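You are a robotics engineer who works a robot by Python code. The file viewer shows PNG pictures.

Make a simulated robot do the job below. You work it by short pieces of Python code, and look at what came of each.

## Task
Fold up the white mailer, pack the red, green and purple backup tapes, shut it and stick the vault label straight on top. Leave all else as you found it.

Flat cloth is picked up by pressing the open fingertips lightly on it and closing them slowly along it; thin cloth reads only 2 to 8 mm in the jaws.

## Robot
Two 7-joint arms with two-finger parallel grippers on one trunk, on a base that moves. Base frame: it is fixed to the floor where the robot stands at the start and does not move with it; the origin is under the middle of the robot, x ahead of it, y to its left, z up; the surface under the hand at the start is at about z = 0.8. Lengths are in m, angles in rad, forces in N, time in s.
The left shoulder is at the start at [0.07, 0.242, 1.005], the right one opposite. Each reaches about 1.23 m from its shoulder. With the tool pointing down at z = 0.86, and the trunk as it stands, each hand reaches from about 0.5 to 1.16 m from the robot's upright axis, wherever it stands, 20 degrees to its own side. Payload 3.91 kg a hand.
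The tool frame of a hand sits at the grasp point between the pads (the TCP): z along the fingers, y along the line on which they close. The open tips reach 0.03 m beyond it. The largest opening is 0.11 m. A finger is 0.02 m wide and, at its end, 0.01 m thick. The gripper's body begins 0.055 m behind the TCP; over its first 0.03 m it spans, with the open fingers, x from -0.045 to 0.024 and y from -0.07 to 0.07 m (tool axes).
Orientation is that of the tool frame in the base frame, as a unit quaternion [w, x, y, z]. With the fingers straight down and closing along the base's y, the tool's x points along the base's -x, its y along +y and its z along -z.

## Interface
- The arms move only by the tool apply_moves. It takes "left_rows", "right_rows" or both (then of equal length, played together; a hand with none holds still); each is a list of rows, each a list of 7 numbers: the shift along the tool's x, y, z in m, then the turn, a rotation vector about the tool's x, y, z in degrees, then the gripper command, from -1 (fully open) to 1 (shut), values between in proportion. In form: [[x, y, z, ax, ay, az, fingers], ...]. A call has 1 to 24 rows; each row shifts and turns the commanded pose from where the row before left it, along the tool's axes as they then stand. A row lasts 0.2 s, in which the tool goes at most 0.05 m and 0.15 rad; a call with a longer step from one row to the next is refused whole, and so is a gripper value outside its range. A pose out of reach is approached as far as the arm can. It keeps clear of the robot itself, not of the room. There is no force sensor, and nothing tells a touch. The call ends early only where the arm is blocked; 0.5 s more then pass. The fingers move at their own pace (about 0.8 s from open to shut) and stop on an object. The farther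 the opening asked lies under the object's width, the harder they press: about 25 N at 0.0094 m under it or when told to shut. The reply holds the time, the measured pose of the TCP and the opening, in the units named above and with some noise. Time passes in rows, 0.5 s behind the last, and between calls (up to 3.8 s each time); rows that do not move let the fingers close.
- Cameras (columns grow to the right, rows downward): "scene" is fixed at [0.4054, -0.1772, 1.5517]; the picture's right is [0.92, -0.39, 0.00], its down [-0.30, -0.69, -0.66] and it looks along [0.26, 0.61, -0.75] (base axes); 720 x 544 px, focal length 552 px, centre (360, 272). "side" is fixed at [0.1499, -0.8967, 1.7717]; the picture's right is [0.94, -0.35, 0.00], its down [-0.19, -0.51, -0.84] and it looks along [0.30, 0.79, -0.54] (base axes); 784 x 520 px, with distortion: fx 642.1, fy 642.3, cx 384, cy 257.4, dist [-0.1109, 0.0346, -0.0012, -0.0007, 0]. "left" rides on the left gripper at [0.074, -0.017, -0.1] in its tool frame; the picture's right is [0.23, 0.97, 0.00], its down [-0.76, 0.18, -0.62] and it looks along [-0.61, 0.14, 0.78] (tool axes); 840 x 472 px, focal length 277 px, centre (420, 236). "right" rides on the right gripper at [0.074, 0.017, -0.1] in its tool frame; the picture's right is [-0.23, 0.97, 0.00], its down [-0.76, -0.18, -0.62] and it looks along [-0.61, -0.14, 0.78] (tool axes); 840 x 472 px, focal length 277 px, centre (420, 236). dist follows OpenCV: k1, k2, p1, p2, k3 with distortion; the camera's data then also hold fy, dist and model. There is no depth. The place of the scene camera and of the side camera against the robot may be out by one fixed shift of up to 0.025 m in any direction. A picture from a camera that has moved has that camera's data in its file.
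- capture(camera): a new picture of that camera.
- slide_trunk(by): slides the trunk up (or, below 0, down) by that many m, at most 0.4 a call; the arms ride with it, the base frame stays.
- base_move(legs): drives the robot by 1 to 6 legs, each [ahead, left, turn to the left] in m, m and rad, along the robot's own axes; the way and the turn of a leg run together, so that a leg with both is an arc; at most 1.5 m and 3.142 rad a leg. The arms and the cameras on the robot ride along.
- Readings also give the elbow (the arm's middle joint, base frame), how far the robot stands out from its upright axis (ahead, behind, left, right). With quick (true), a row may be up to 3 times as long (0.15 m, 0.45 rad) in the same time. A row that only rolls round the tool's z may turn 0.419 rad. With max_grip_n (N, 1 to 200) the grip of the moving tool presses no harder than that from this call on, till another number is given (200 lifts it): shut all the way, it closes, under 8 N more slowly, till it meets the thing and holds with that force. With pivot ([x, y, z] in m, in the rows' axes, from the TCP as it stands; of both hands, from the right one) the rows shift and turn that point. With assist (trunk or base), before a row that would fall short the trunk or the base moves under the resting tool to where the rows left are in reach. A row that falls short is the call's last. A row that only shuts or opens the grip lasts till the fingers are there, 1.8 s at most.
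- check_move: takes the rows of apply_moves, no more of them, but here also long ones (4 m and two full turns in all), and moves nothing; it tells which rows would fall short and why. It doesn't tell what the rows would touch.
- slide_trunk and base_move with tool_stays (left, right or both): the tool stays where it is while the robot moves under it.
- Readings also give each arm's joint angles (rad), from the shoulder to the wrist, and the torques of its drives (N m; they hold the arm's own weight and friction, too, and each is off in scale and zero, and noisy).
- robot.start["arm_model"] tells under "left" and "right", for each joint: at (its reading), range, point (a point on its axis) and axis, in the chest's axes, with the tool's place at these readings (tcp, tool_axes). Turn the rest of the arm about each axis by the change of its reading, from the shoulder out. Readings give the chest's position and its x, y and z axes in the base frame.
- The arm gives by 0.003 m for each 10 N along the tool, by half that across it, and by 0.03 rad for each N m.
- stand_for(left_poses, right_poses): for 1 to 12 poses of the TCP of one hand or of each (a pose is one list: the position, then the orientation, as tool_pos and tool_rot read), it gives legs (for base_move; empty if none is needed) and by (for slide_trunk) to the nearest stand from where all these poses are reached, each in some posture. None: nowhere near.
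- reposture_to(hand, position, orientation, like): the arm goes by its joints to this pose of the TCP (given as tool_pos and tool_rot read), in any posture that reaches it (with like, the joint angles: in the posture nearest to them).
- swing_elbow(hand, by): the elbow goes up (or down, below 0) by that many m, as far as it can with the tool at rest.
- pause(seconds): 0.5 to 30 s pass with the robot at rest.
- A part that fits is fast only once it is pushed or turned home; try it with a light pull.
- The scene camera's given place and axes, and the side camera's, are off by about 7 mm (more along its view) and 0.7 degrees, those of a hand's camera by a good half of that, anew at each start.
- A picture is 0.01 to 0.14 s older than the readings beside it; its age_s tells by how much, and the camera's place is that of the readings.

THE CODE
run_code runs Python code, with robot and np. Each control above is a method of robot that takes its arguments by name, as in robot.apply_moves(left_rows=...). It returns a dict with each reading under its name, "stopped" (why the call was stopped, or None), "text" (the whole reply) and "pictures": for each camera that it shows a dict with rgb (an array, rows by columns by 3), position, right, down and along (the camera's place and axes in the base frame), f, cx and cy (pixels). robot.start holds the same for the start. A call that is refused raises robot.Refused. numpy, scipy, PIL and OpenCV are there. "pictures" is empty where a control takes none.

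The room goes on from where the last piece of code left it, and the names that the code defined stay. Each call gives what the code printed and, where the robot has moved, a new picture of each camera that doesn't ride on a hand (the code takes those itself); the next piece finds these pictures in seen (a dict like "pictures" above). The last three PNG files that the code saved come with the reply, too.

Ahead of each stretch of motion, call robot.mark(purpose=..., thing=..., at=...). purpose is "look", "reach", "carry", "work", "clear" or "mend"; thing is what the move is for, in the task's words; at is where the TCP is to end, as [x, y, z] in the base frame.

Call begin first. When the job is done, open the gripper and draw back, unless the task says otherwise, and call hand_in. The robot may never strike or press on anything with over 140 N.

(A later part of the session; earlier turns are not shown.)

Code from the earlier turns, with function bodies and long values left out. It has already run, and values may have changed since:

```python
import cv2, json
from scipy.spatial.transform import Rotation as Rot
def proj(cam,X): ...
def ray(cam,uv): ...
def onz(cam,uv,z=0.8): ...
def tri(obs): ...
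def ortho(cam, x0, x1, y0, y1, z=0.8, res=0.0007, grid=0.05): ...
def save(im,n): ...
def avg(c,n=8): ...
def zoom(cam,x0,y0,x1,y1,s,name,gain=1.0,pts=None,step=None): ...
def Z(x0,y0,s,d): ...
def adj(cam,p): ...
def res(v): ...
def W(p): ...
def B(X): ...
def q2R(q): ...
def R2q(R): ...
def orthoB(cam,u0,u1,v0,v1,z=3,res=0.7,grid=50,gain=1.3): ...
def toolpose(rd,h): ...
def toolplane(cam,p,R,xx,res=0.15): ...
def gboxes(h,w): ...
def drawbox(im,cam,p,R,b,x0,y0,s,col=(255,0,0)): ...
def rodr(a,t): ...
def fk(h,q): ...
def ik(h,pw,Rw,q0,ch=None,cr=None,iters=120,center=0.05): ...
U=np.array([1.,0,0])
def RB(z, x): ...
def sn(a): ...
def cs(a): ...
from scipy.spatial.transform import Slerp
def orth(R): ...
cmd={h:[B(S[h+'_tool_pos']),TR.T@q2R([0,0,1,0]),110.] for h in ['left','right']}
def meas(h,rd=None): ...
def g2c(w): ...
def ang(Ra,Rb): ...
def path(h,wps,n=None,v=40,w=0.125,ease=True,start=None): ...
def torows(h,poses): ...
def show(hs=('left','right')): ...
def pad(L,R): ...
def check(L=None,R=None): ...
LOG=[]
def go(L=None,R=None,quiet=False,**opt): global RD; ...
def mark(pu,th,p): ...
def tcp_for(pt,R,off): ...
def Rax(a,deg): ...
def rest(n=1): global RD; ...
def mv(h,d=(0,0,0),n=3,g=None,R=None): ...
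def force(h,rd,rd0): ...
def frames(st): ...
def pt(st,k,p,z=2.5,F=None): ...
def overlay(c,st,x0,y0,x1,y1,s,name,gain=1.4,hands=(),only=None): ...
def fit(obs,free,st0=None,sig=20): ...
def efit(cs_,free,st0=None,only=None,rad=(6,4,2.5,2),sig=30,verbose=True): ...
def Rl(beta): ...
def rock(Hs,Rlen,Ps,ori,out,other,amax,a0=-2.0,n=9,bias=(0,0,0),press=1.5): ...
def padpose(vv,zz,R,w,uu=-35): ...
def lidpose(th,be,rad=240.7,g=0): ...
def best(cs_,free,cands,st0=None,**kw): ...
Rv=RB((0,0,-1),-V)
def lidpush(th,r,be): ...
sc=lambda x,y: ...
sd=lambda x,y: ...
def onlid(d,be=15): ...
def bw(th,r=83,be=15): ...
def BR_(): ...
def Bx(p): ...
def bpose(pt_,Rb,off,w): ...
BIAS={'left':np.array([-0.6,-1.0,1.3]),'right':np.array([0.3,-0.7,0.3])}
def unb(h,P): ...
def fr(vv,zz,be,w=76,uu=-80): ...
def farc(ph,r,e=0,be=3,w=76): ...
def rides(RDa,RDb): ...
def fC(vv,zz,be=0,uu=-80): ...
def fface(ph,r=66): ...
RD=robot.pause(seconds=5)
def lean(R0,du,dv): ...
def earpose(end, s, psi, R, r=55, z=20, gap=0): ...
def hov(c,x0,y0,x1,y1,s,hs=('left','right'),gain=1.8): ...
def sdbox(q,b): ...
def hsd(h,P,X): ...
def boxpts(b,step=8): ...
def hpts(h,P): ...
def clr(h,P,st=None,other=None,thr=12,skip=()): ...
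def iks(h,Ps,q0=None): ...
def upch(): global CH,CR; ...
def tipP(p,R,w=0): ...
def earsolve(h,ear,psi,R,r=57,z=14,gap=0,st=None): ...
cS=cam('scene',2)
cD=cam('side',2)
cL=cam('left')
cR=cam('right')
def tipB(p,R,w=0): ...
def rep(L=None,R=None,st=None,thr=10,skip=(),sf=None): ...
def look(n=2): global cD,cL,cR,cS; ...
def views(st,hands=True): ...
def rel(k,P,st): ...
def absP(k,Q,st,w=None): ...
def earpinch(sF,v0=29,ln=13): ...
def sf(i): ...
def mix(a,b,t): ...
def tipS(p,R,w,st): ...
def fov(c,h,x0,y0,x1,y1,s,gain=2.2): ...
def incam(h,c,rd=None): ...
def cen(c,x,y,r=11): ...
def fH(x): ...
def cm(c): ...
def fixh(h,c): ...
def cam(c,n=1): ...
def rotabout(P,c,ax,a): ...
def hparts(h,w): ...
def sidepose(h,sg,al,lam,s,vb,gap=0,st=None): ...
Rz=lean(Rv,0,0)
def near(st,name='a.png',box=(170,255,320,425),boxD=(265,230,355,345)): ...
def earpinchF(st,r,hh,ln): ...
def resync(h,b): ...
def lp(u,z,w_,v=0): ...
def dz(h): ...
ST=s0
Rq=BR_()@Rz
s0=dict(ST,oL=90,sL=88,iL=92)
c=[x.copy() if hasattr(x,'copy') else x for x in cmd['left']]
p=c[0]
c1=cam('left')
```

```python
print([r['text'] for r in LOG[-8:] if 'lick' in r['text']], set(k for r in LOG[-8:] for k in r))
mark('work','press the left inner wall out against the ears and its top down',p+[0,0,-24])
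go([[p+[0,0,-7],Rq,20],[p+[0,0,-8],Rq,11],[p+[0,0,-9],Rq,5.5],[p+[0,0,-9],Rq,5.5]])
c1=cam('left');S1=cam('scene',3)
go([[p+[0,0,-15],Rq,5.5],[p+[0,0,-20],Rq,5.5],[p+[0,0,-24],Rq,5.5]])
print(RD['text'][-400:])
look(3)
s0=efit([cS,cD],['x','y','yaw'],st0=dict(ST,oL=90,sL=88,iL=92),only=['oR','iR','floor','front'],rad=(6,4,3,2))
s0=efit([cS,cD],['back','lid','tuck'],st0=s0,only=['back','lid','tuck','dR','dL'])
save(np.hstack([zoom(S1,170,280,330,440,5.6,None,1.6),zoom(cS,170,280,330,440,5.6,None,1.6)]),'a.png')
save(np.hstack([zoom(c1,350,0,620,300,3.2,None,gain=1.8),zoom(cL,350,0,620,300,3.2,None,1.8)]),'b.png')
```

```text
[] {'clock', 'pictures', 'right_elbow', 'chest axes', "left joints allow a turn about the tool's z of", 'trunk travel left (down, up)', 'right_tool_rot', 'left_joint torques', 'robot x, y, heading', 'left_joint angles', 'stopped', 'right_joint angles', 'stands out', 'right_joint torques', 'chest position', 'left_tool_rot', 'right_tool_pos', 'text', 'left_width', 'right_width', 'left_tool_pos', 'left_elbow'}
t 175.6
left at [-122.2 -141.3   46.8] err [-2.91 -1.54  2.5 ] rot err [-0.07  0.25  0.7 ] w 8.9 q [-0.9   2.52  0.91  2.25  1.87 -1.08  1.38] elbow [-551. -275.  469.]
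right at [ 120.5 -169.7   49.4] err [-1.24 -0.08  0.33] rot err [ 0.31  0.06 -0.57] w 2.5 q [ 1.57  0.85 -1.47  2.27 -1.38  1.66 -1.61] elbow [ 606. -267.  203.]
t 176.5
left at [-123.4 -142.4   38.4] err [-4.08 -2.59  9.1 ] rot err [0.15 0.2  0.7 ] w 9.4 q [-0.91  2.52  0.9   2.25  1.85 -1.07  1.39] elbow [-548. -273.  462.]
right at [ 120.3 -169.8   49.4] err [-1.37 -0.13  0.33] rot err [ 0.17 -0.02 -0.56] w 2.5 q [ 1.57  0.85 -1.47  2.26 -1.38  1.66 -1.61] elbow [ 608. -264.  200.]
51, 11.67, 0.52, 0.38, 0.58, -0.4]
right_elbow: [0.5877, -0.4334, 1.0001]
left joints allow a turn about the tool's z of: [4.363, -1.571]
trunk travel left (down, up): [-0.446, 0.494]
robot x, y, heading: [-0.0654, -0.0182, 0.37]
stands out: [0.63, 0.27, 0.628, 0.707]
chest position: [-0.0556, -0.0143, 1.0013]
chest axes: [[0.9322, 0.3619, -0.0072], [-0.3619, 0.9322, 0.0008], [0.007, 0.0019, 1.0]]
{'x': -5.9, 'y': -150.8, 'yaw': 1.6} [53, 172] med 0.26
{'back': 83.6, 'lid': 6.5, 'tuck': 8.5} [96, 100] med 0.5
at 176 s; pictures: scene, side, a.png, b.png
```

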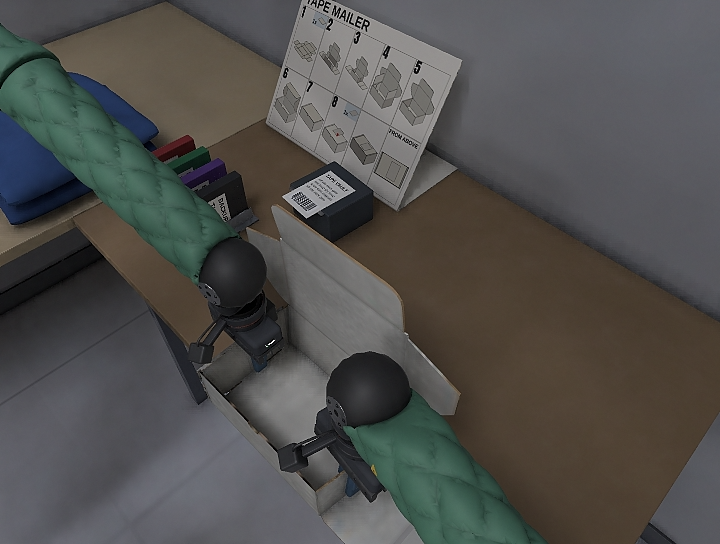

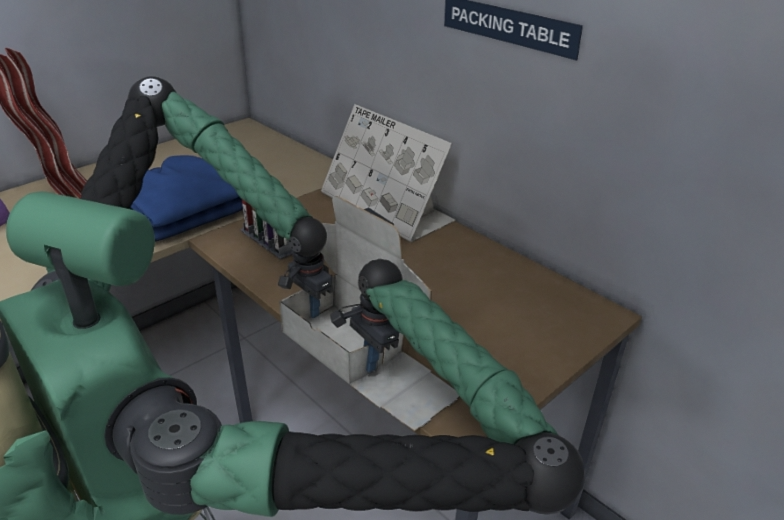

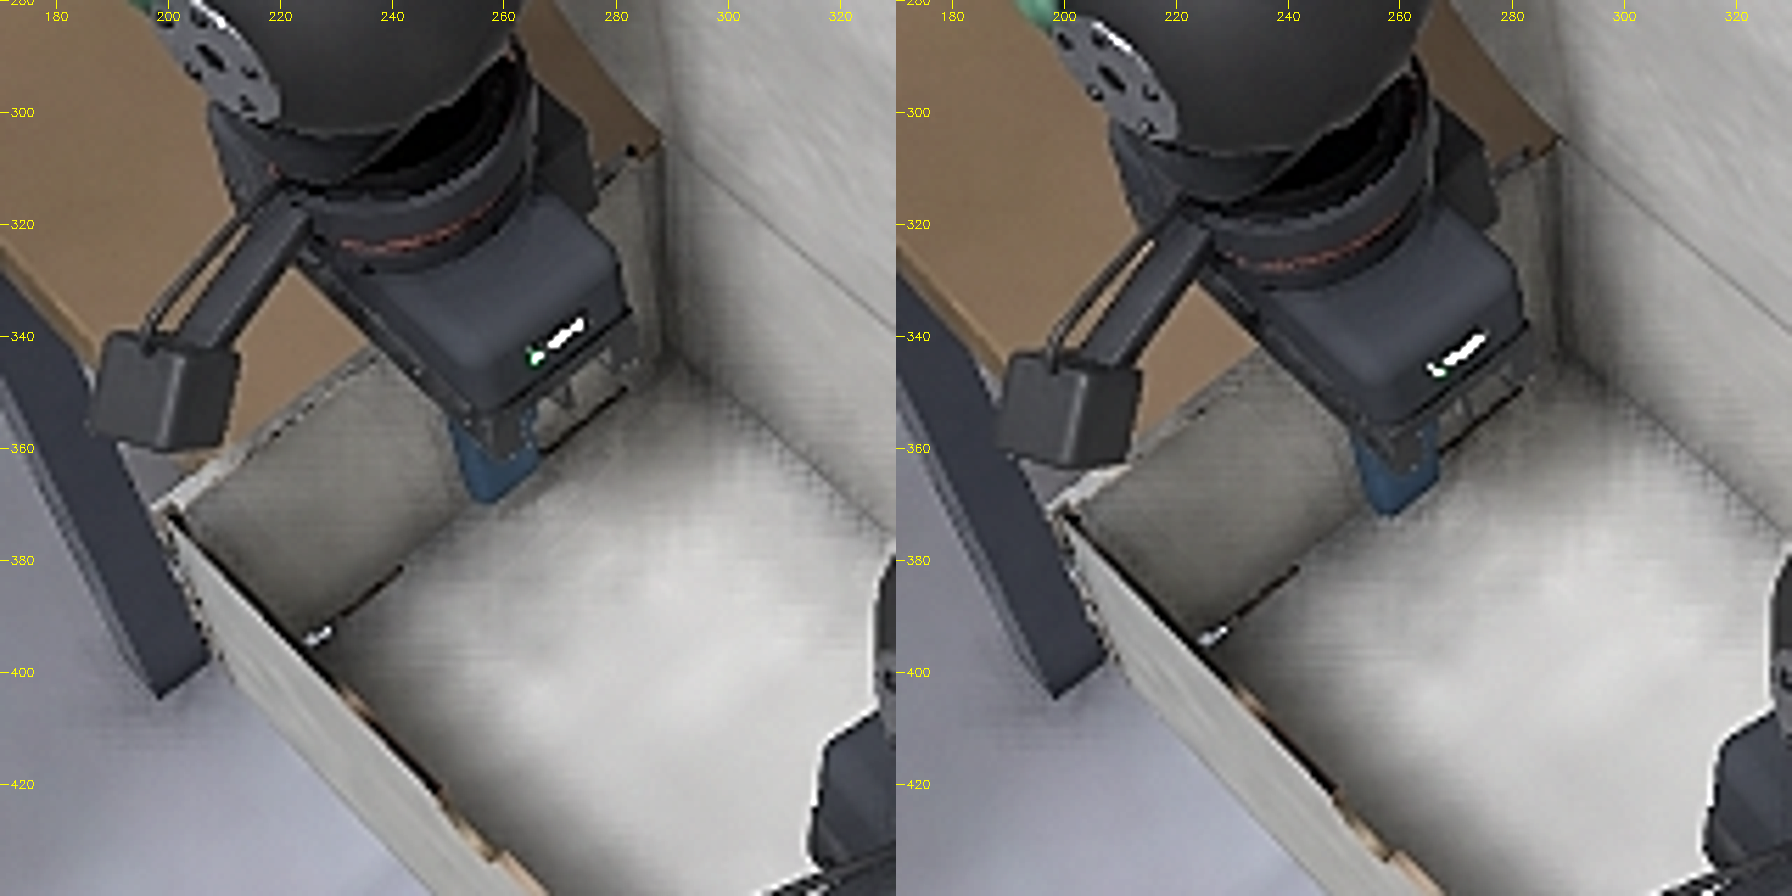

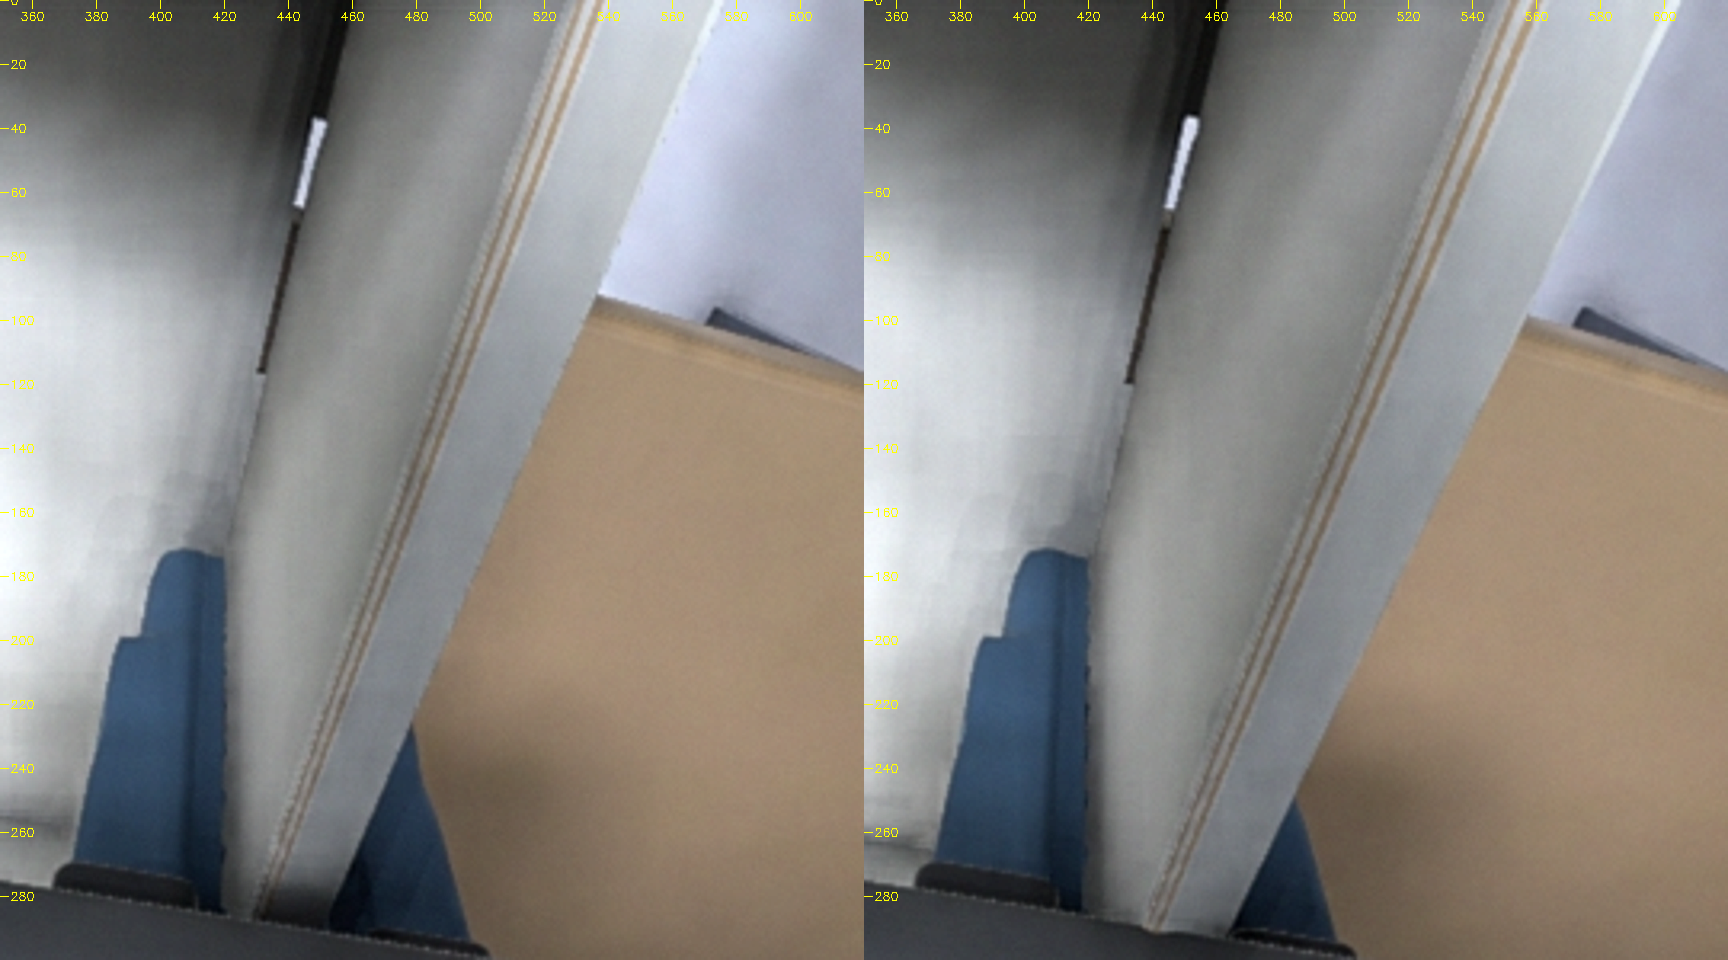

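```python
ST=s0;ST.update(eFR=86,eBR=78,front=89.6)
sF=dict(ST,back=90.5,eBR=86)
PF=earpinch(sF,v0=30,ln=12);PF[0]=PF[0]+[0,0,9];QE=rel('eBR',PF,sF)
sA=dict(ST,eBR=86);Pb=absP('eBR',QE,sA,36);print(np.degrees(ang(Pb[1],cmd['right'][1])))
c0=cmd['right'];BIAS['right']=np.array([-1.0,0.3,0.2]);Pb=unb('right',Pb)
R1=[[c0[0],c0[1],30]]+path('right',[[Pb[0]+[3,-22,4],Slerp([0,1],Rot.from_matrix([c0[1],Pb[1]]))(0.6).as_matrix(),38],Pb],n=5,start=[c0[0],c0[1],30])+[[Pb[0],Pb[1],0]]*2
hb=Bx((0,77.5,1.5));axu=BR_()@U
R2=[rotabout(R1[-1],hb,axu,a) for a in (0.2,1.5,3.6,5.6,7.0)]
rep(None,R1+R2,thr=9,sf=lambda i:dict(ST,back=83.6+max(0,i-8)*1.7))
L=[[cmd['left'][0]+[-1.5,0,6],cmd['left'][1],5.5]]
mark('work','back wall of the mailer: stand it upright so its ear sinks under the side wall top',R2[-1][0])
go(L,R1+R2)
look(3)
s0=efit([cS,cD],['x','y','yaw'],st0=ST,only=['oR','iR','floor','front'],rad=(6,4,3,2))
s0=efit([cS,cD],['back','lid','tuck'],st0=dict(s0,back=90,lid=5),only=['back','lid','tuck','dR','dL'])
s0=efit([cS,cD],['front'],st0=s0,only=['front'])
views(s0,False)
save(zoom(cL,350,0,620,300,3.2,None,1.8),'b.png')
```

```text
17.031800388218684
0 R [ 121. -174.   19.] w30 ['eFR/fin+ 8.2']
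1 R [ 121. -167.   21.] w32 []
2 R [ 120. -153.   23.] w35 []
3 R [ 119. -138.   23.] w38 []
4 R [ 117. -123.   21.] w37 ['eBR/fin- 7.9']
5 R [ 116. -116.   20.] w36 ['eBR/fin- 7.6']
6 R [ 116. -116.   20.] w0 ['eBR/fin- -8.7']
7 R [ 116. -116.   20.] w0 ['eBR/fin- -8.7']
8 R [ 116. -116.   19.] w0 ['eBR/fin- -8.7']
9 R [ 116. -116.   18.] w0 ['eBR/fin- -8.7']
10 R [ 116. -117.   17.] w0 ['eBR/fin- -8.7']
11 R [ 116. -117.   15.] w0 ['eBR/fin- -8.6']
12 R [ 116. -118.   14.] w0 ['floor/tip+ 8.7', 'eBR/fin- -8.7', 'oR/tip+ 8.7']
t 180.1
left at [-123.5 -142.2   39.9] err [-2.73 -2.42  4.6 ] rot err [0.   0.   0.12] w 8.9 q [-0.92  2.51  0.9   2.25  1.85 -1.08  1.38] elbow [-553. -273.  459.]
right at [ 115.6 -122.9   45.5] err [-1.    0.92  2.36] rot err [ 0.25  0.1  -0.28] w 2.5 q [ 1.58  0.85 -1.49  2.31 -1.73  1.58 -1.79] elbow [ 607. -266.  204.]
{'x': -8.0, 'y': -153.1, 'yaw': 0.6} [62, 156] med 0.26
{'back': 89.1, 'lid': 4.7, 'tuck': 9.5} [91, 72] med 0.34
{'front': 89.7} [47, 68] med 0.27
at 180 s; pictures: scene, side, a.png, b.png
```

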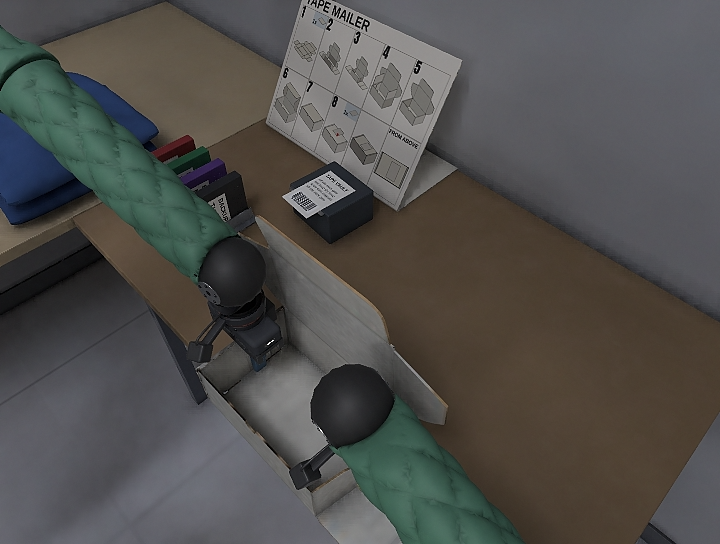

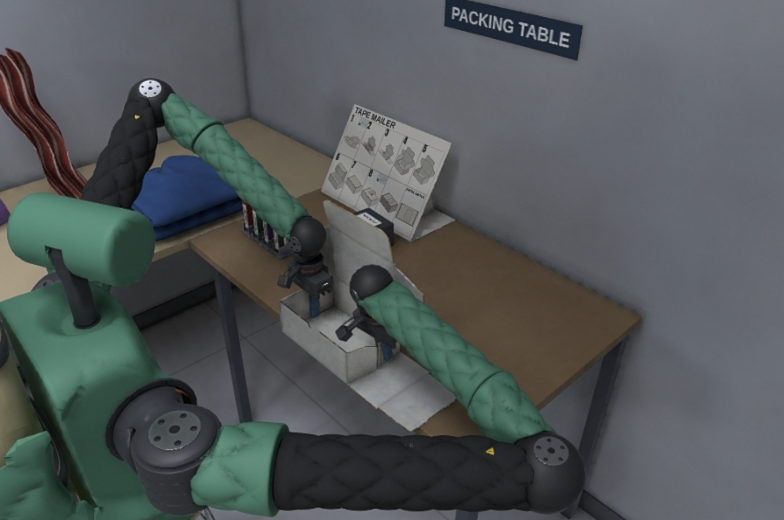

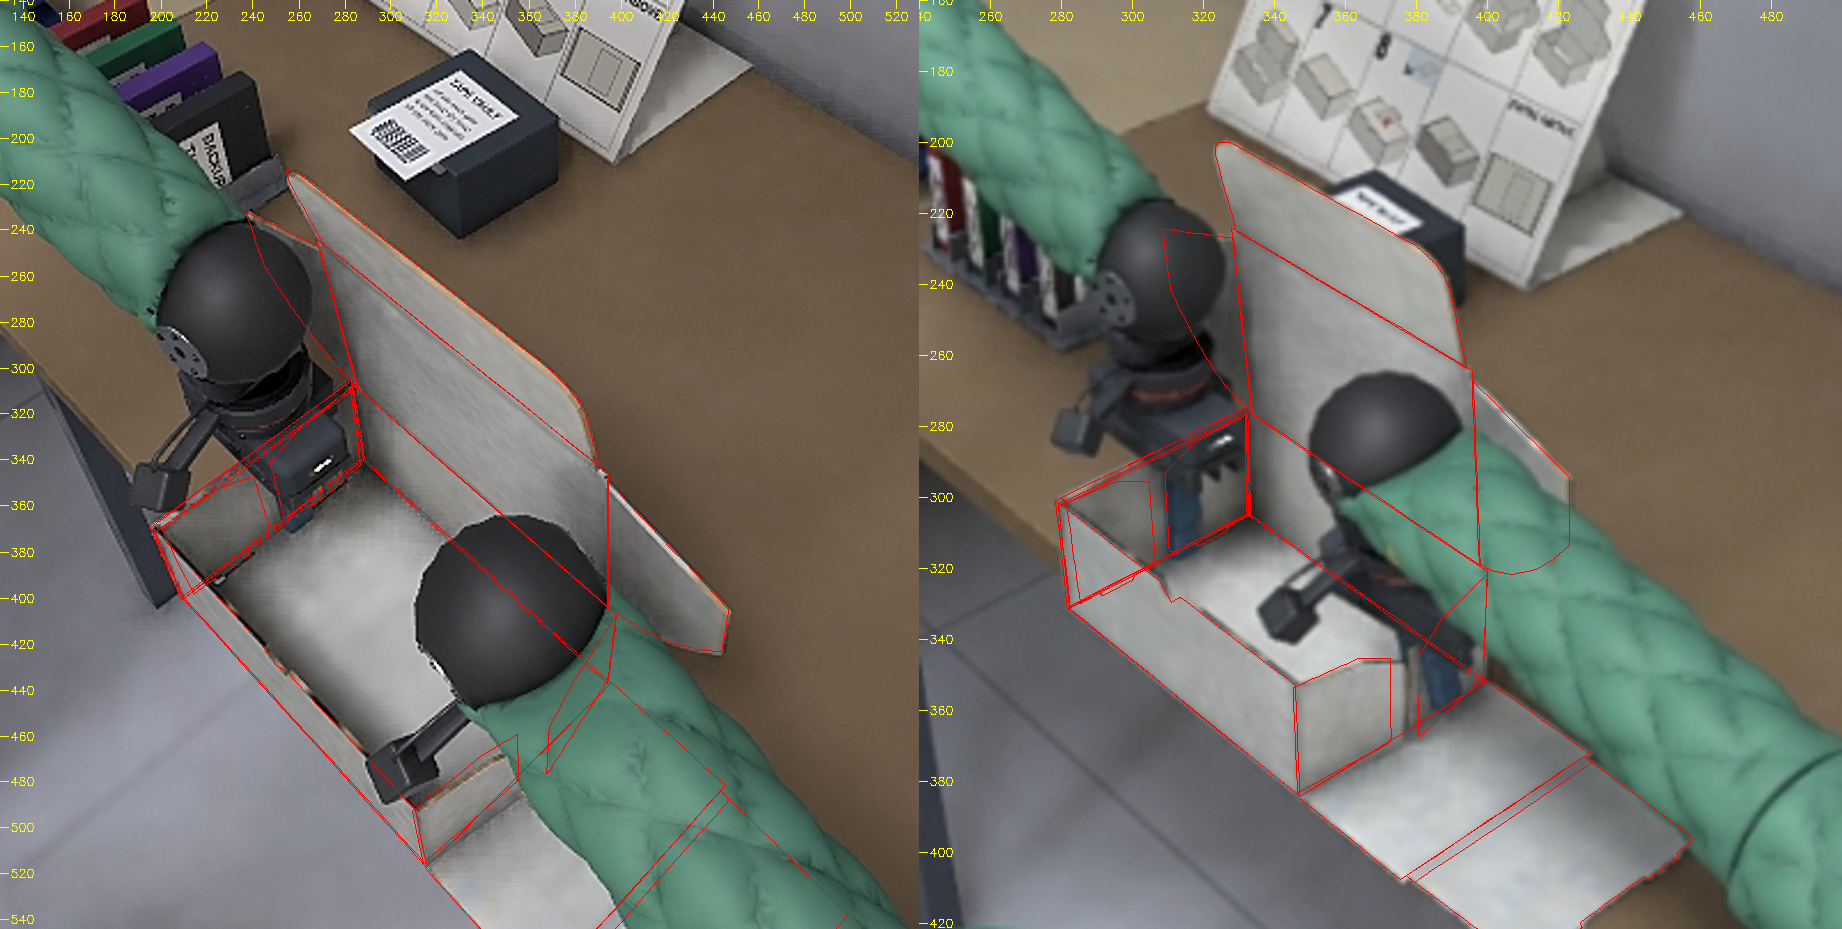

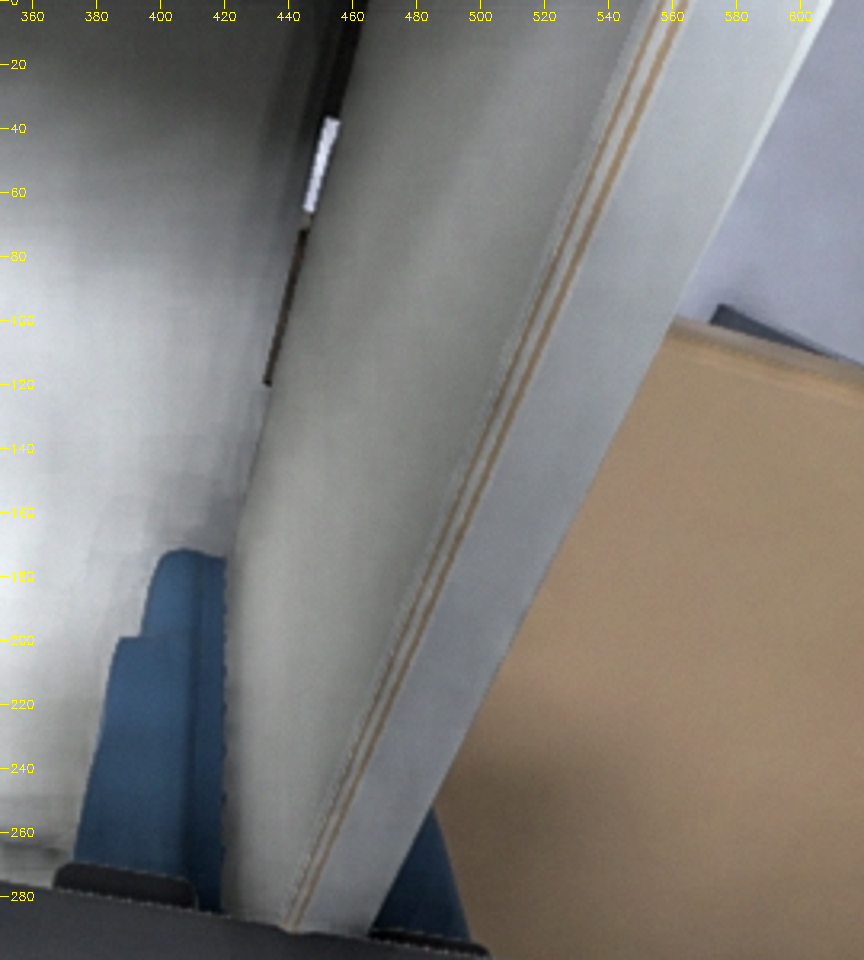

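```python
ST=s0;c1=cL
pL=cmd['left'][0].copy();Rq=cmd['left'][1]
mark('work','press the left inner wall out against the ears and its top down',pL+[0,0,-8])
go([[pL+[0,0,-4],Rq,5.5],[pL+[0,0,-8],Rq,5.5],[pL+[0,0,-8],Rq,5.5]])
print(RD['left_joint torques'])
look(3);print(cL['tool'][0])
save(np.hstack([zoom(c1,350,0,620,300,3.2,None,gain=1.8),zoom(cL,350,0,620,300,3.2,None,1.8)]),'b.png')
save(zoom(cS,185,300,305,410,8,None,1.7),'a.png')
```

```text
t 180.9
left at [-124.  -143.4   37.3] err [-3.2  -3.64 10.  ] rot err [-0.07  0.25  0.37] w 9.3 q [-0.92  2.52  0.9   2.25  1.85 -1.08  1.38] elbow [-554. -274.  459.]
right at [ 115.5 -123.    45.2] err [-1.07  0.73  2.06] rot err [ 0.47  0.06 -0.18] w 2.4 q [ 1.58  0.85 -1.5   2.31 -1.74  1.58 -1.79] elbow [ 607. -266.  204.]
[20.46, 12.49, 6.47, -1.57, -0.18, 1.33, -0.36]
[-122.3559 -142.0305   35.3705]
at 183 s; pictures: scene, side, b.png, a.png
```

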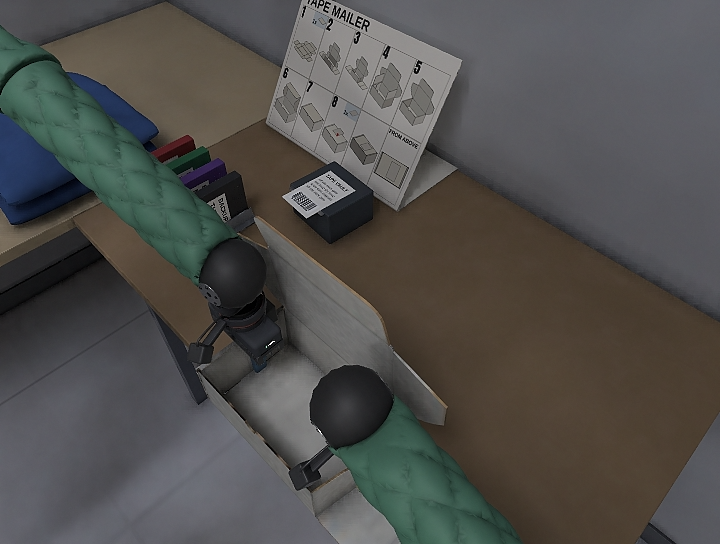

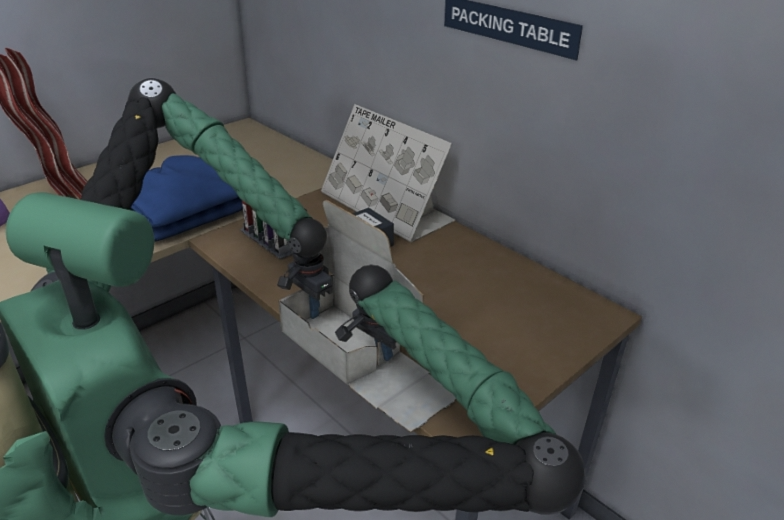

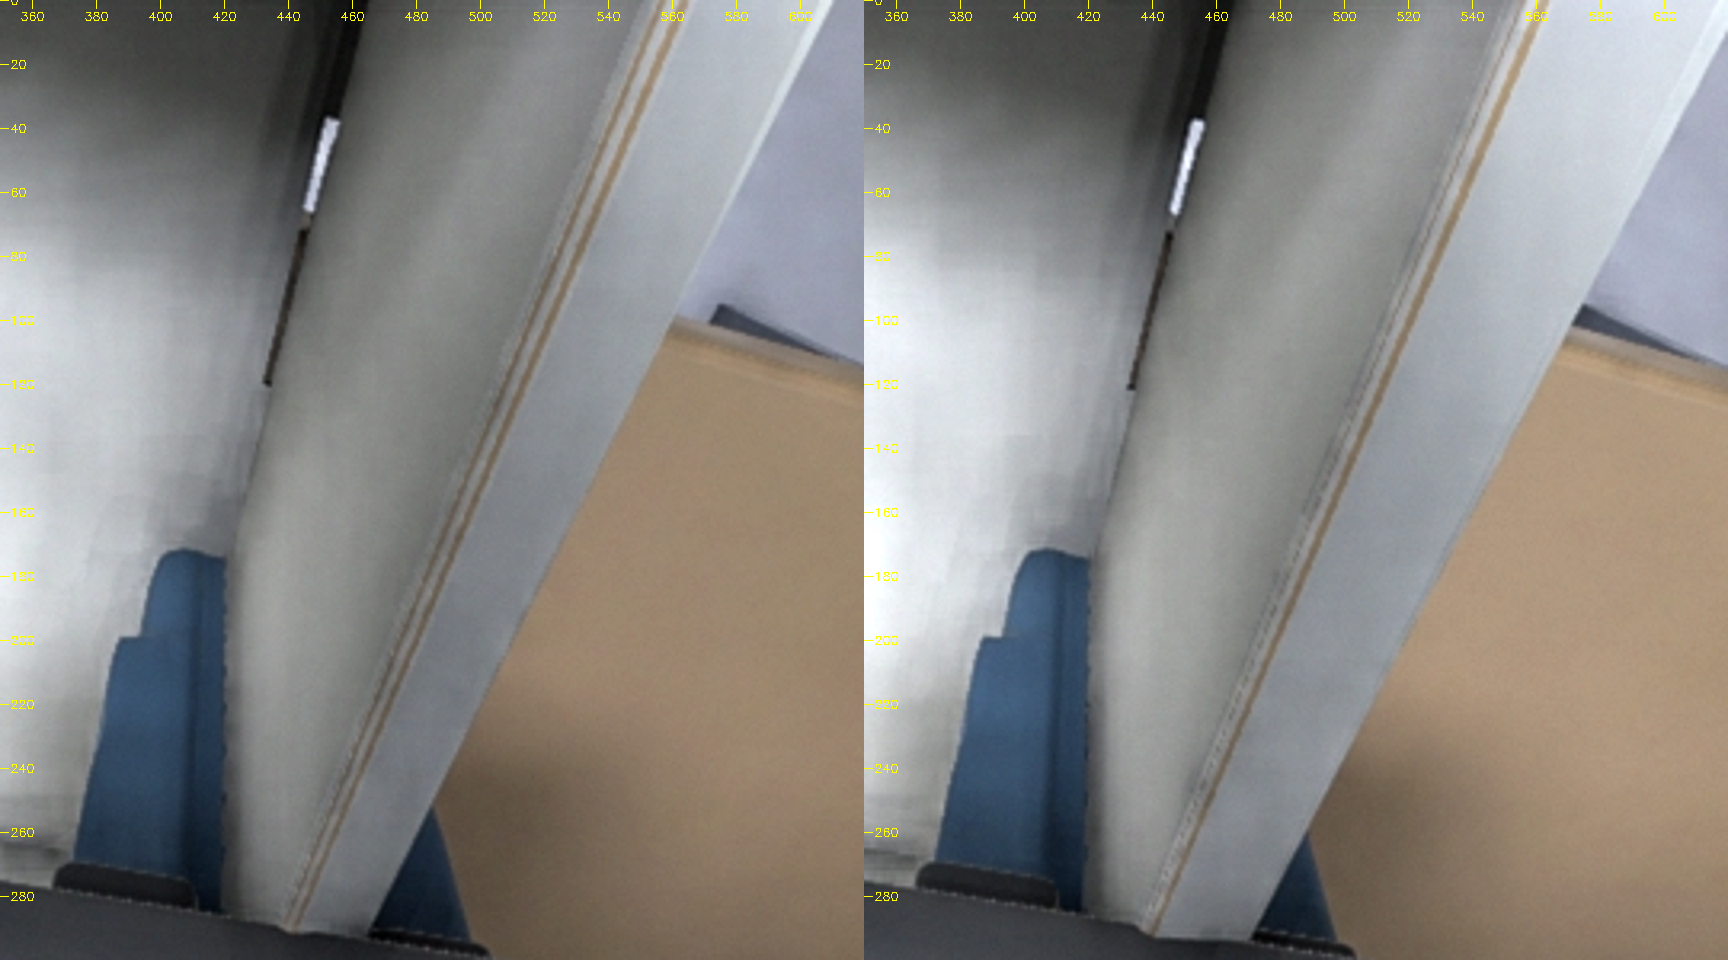

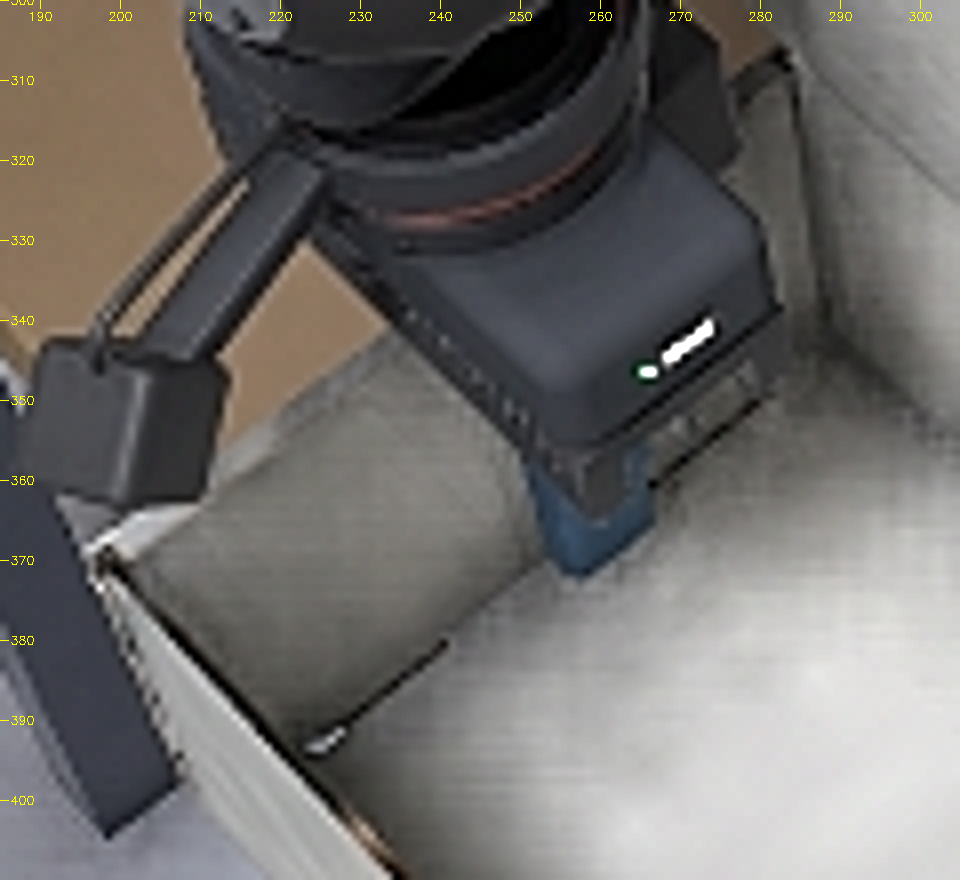

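```python
c1=cL
mark('work','check that the left tabs hold',pL+[0,0,10])
go([[pL+[-1,0,1],Rq,5.5],[pL+[-1,0,3],Rq,16],[pL+[-1,0,9],Rq,28],[pL+[-1,0,11],Rq,28]])
look(3);print(cL['tool'][0])
save(np.hstack([zoom(c1,350,0,620,300,3.2,None,gain=1.8),zoom(cL,350,0,620,300,3.2,None,1.8)]),'b.png')
save(zoom(cS,185,300,305,410,8,None,1.7),'a.png')
```

```text
t 183.7
left at [-124.2 -142.5   47.1] err [-2.47 -2.67  0.8 ] rot err [-0.07  0.25  0.37] w 28.4 q [-0.9   2.51  0.9   2.25  1.87 -1.09  1.37] elbow [-553. -282.  466.]
right at [ 115.6 -123.    45.3] err [-0.94  0.79  2.16] rot err [ 0.36  0.08 -0.18] w 2.4 q [ 1.58  0.85 -1.49  2.31 -1.73  1.58 -1.78] elbow [ 610. -266.  205.]
[-123.9452 -142.0984   46.764 ]
at 184 s; pictures: scene, side, b.png, a.png
```

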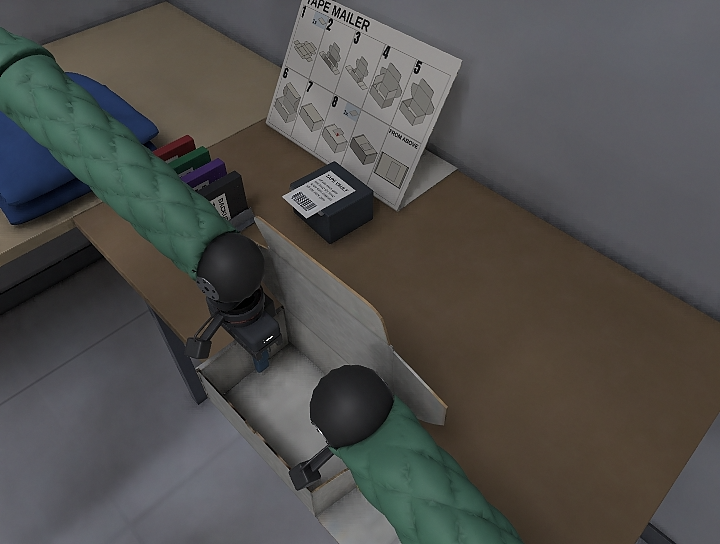

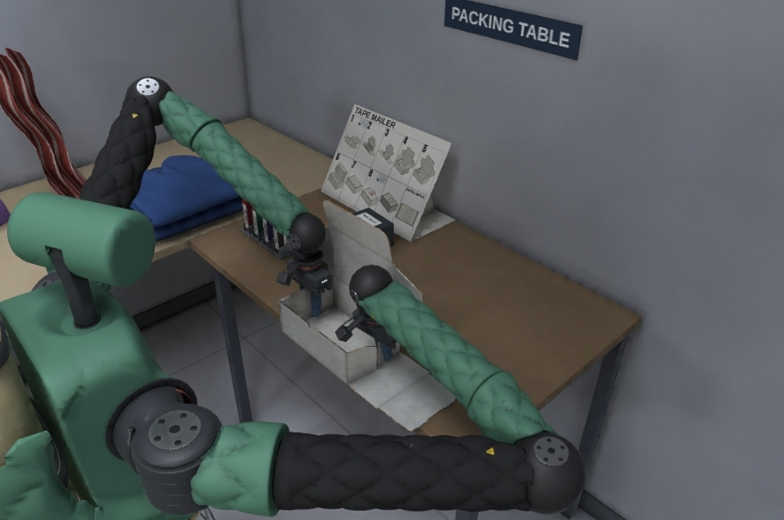

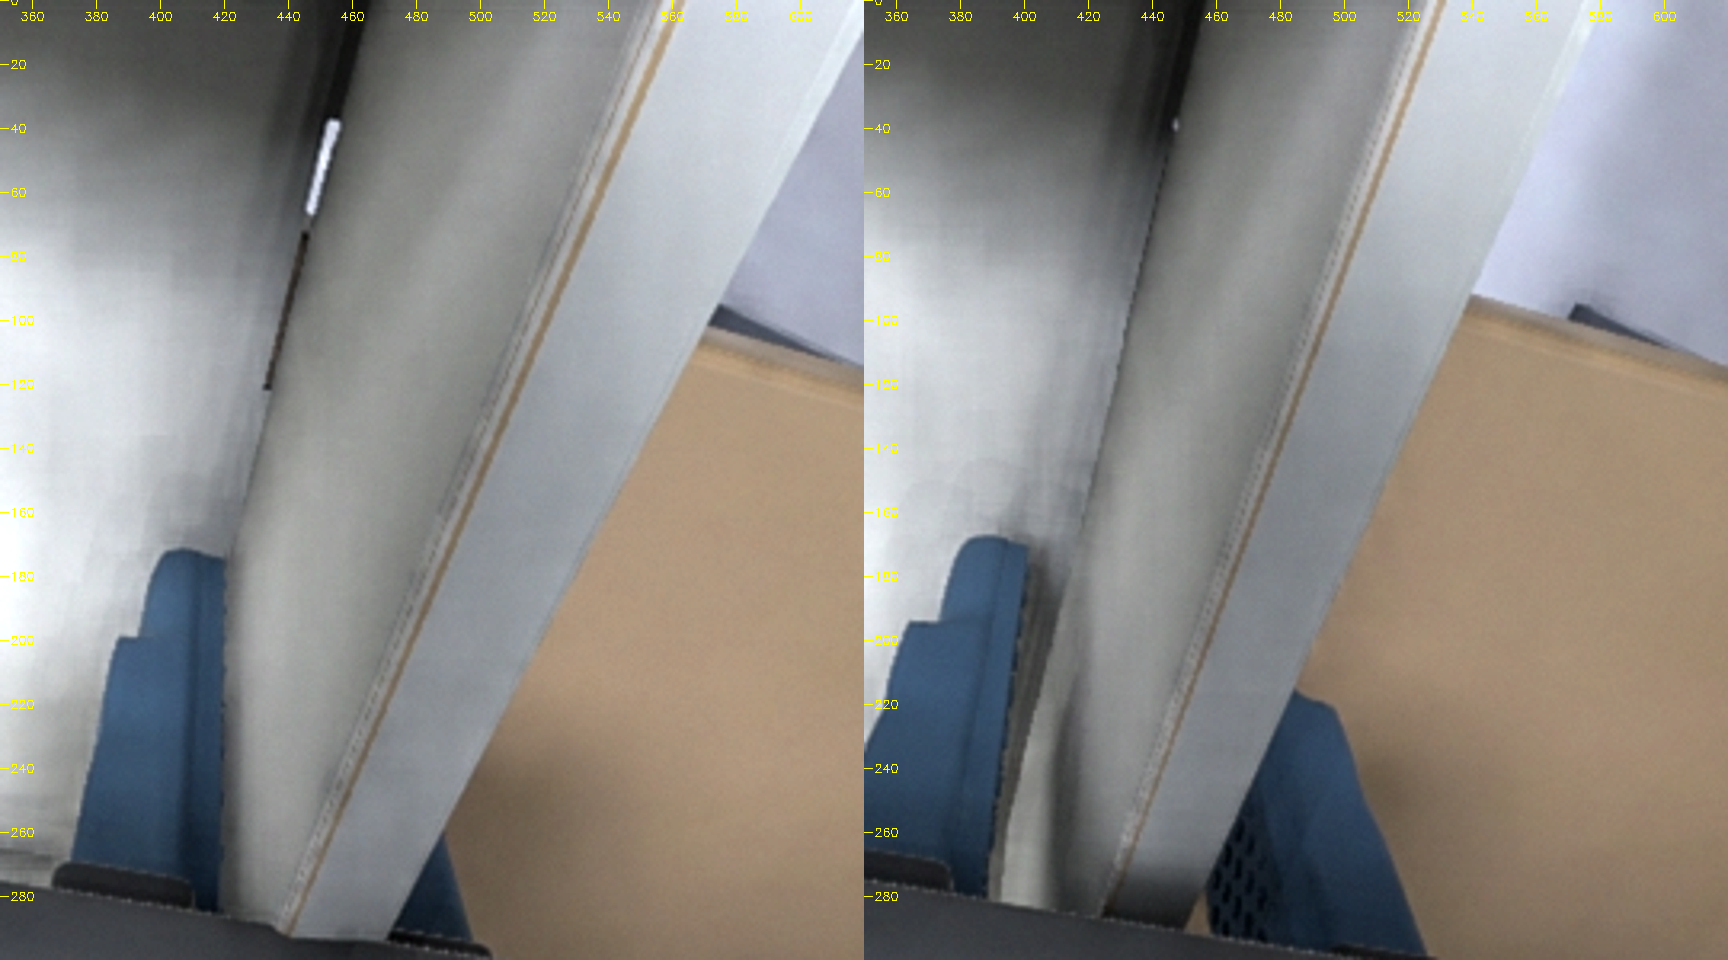

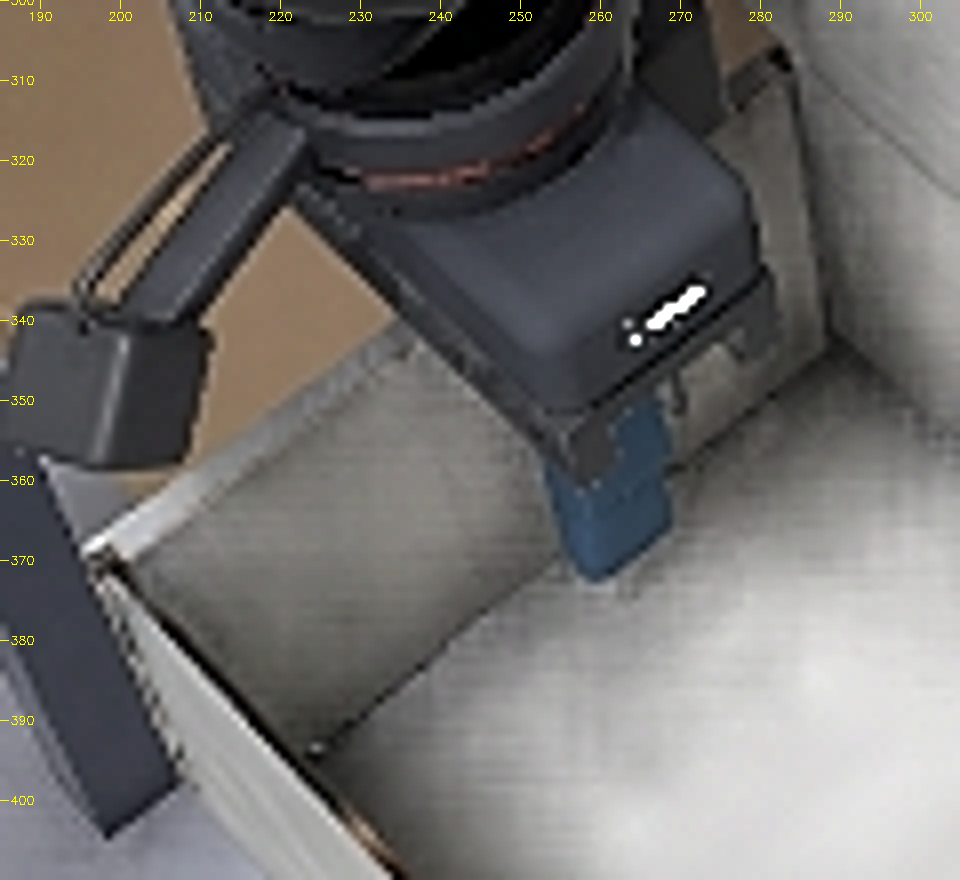

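```python
ST.update(oL=90,sL=90,iL=90,x=-7.5,eFR=78,eBR=80)
hb=Bx((0,77.5,1.5));axu=BR_()@U
Ra=rotabout(cmd['right'],hb,axu,-3.2)
pH=cmd['left'][0].copy()
L=[[pH,Rq,28],[pH,Rq,0],[pH,Rq,0],[pH,Rq,0],[pH+[0,0,-1.5],Rq,0],[pH+[0,0,-3],Rq,0]]
R38r=lean(Rv,38,0)
R1=[Ra]*4+[[Ra[0],Ra[1],32]]
R1+=path('right',[[Ra[0]-50*Ra[1][:,2]+[3,0,0],Ra[1],34],tipB((132,0,108),lean(Rv,4,-6),30),tipB((190,-25,112),lean(Rv,14,-3),0),tipB((275,-52,72),lean(Rv,28,0),0),tipB((342,-62,14),R38r,0)],n=13,start=R1[-1])
rep(L,R1,st=dict(ST,back=87),thr=9,skip=('oL','iL','sL','eFL','eBL'));check(L,R1)
```

```text
0 L [-122. -140.   16.] w28 ['lid/ball 8.8', 'tuck/ball 8.8'] | R [ 116. -117.   16.] w0 ['eBR/fin- -5.4']
1 L [-122. -140.   16.] w0 ['lid/ball 8.8', 'tuck/ball 8.8'] | R [ 116. -117.   16.] w0 ['eBR/fin- -5.4']
2 L [-122. -140.   16.] w0 ['lid/ball 8.8', 'tuck/ball 8.8'] | R [ 116. -117.   16.] w0 ['eBR/fin- -5.4']
3 L [-122. -140.   16.] w0 ['lid/ball 8.8', 'tuck/ball 8.8'] | R [ 116. -117.   16.] w0 ['eBR/fin- -5.4']
4 L [-122. -140.   15.] w0 ['lid/ball 8.9', 'dL/ball 8.9'] | R [ 116. -117.   16.] w32 []
5 L [-122. -140.   13.] w0 ['lid/ball 8.9', 'dL/ball 8.9'] | R [ 117. -118.   34.] w33 []
6 L [-122. -140.   13.] w0 ['lid/ball 8.9', 'dL/ball 8.9'] | R [ 120. -124.   63.] w34 []
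7 L [-122. -140.   13.] w0 ['lid/ball 8.9', 'dL/ball 8.9'] | R [ 122. -139.   95.] w32 []
8 L [-122. -140.   13.] w0 ['lid/ball 8.9', 'dL/ball 8.9'] | R [ 127. -155.  109.] w26 []
9 L [-122. -140.   13.] w0 ['lid/ball 8.9', 'dL/ball 8.9'] | R [ 153. -167.  111.] w13 []
10 L [-122. -140.   13.] w0 ['lid/ball 8.9', 'dL/ball 8.9'] | R [ 184. -177.  112.] w0 []
11 L [-122. -140.   13.] w0 ['lid/ball 8.9', 'dL/ball 8.9'] | R [ 210. -185.  106.] w0 []
12 L [-122. -140.   13.] w0 ['lid/ball 8.9', 'dL/ball 8.9'] | R [ 235. -194.   93.] w0 []
13 L [-122. -140.   13.] w0 ['lid/ball 8.9', 'dL/ball 8.9'] | R [ 260. -200.   77.] w0 []
14 L [-122. -140.   13.] w0 ['lid/ball 8.9', 'dL/ball 8.9'] | R [ 283. -205.   62.] w0 []
15 L [-122. -140.   13.] w0 ['lid/ball 8.9', 'dL/ball 8.9'] | R [ 305. -208.   44.] w0 []
16 L [-122. -140.   13.] w0 ['lid/ball 8.9', 'dL/ball 8.9'] | R [ 326. -211.   24.] w0 []
17 L [-122. -140.   13.] w0 ['lid/ball 8.9', 'dL/ball 8.9'] | R [ 335. -211.   14.] w0 []
every row is in reach
at 184 s; pictures: scene, side
```

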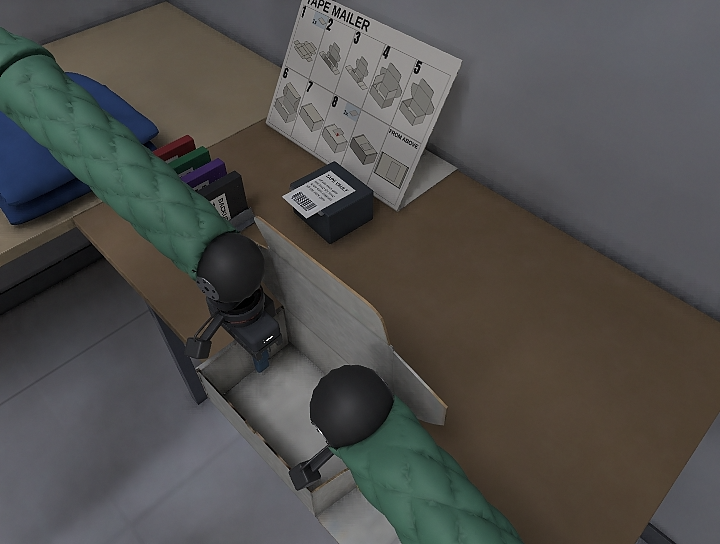

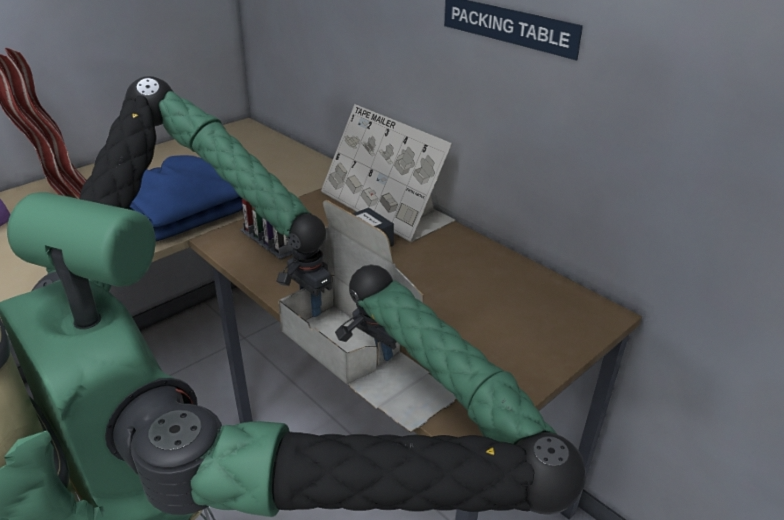

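```python
mark('reach','right side wall of the mailer (left hand holds the box)',R1[-1][0])
go(L,R1)
look(3)
s1=efit([cS,cD],['x','y','yaw'],st0=dict(ST,back=87),only=['oR','iR','floor','front','oL'],rad=(5,4,2.5,2))
s2=efit([cS,cD],['back','lid','tuck','front','eFR','eBR'],st0=s1,only=['back','lid','tuck','dR','dL','front','eFR','eBR'])
ST=s2;views(s2,False)
a=zoom(cR,360,130,510,290,6,None,1.3)
for v_,col in ((-197,(0,255,0)),(-205,(0,255,255))):
    uv=proj(cR,W(np.array([[u,v_,0] for u in np.linspace(250,410,30)])));cv2.polylines(a,[((uv-[360,130])*6).round().astype(np.int32)],False,col,1)
save(np.hstack([a,overlay(cR,ST,360,130,510,290,6,None,gain=1.0,only=['iR'])]),'b.png')
save(overlay(cR,ST,300,0,840,400,2,None,gain=1.2),'c.png');print(cR['tool'][0])
```

```text
t 188.7
left at [-126.1 -141.6   45.3] err [-4.29 -1.85  2.  ] rot err [0.49 0.14 0.14] w 8.7 q [-0.9   2.5   0.9   2.25  1.86 -1.08  1.37] elbow [-556. -277.  462.]
right at [ 351.8 -212.4   37. ] err [-1.86 -1.28 -0.64] rot err [-0.01 -0.21 -0.24] w 0.0 q [ 1.31  1.58 -1.32  2.3  -1.05  1.14 -2.55] elbow [ 770. -618.  199.]
{'x': -10.1, 'y': -149.4, 'yaw': -0.1} [98, 174] med 0.52
{'back': 89.0, 'lid': 2.9, 'tuck': 9.1, 'front': 90.5, 'eFR': 76.0, 'eBR': 79.0} [193, 221] med 0.64
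[ 352.438  -211.2807   38.0975]
at 189 s; pictures: scene, side, a.png, b.png, c.png
```

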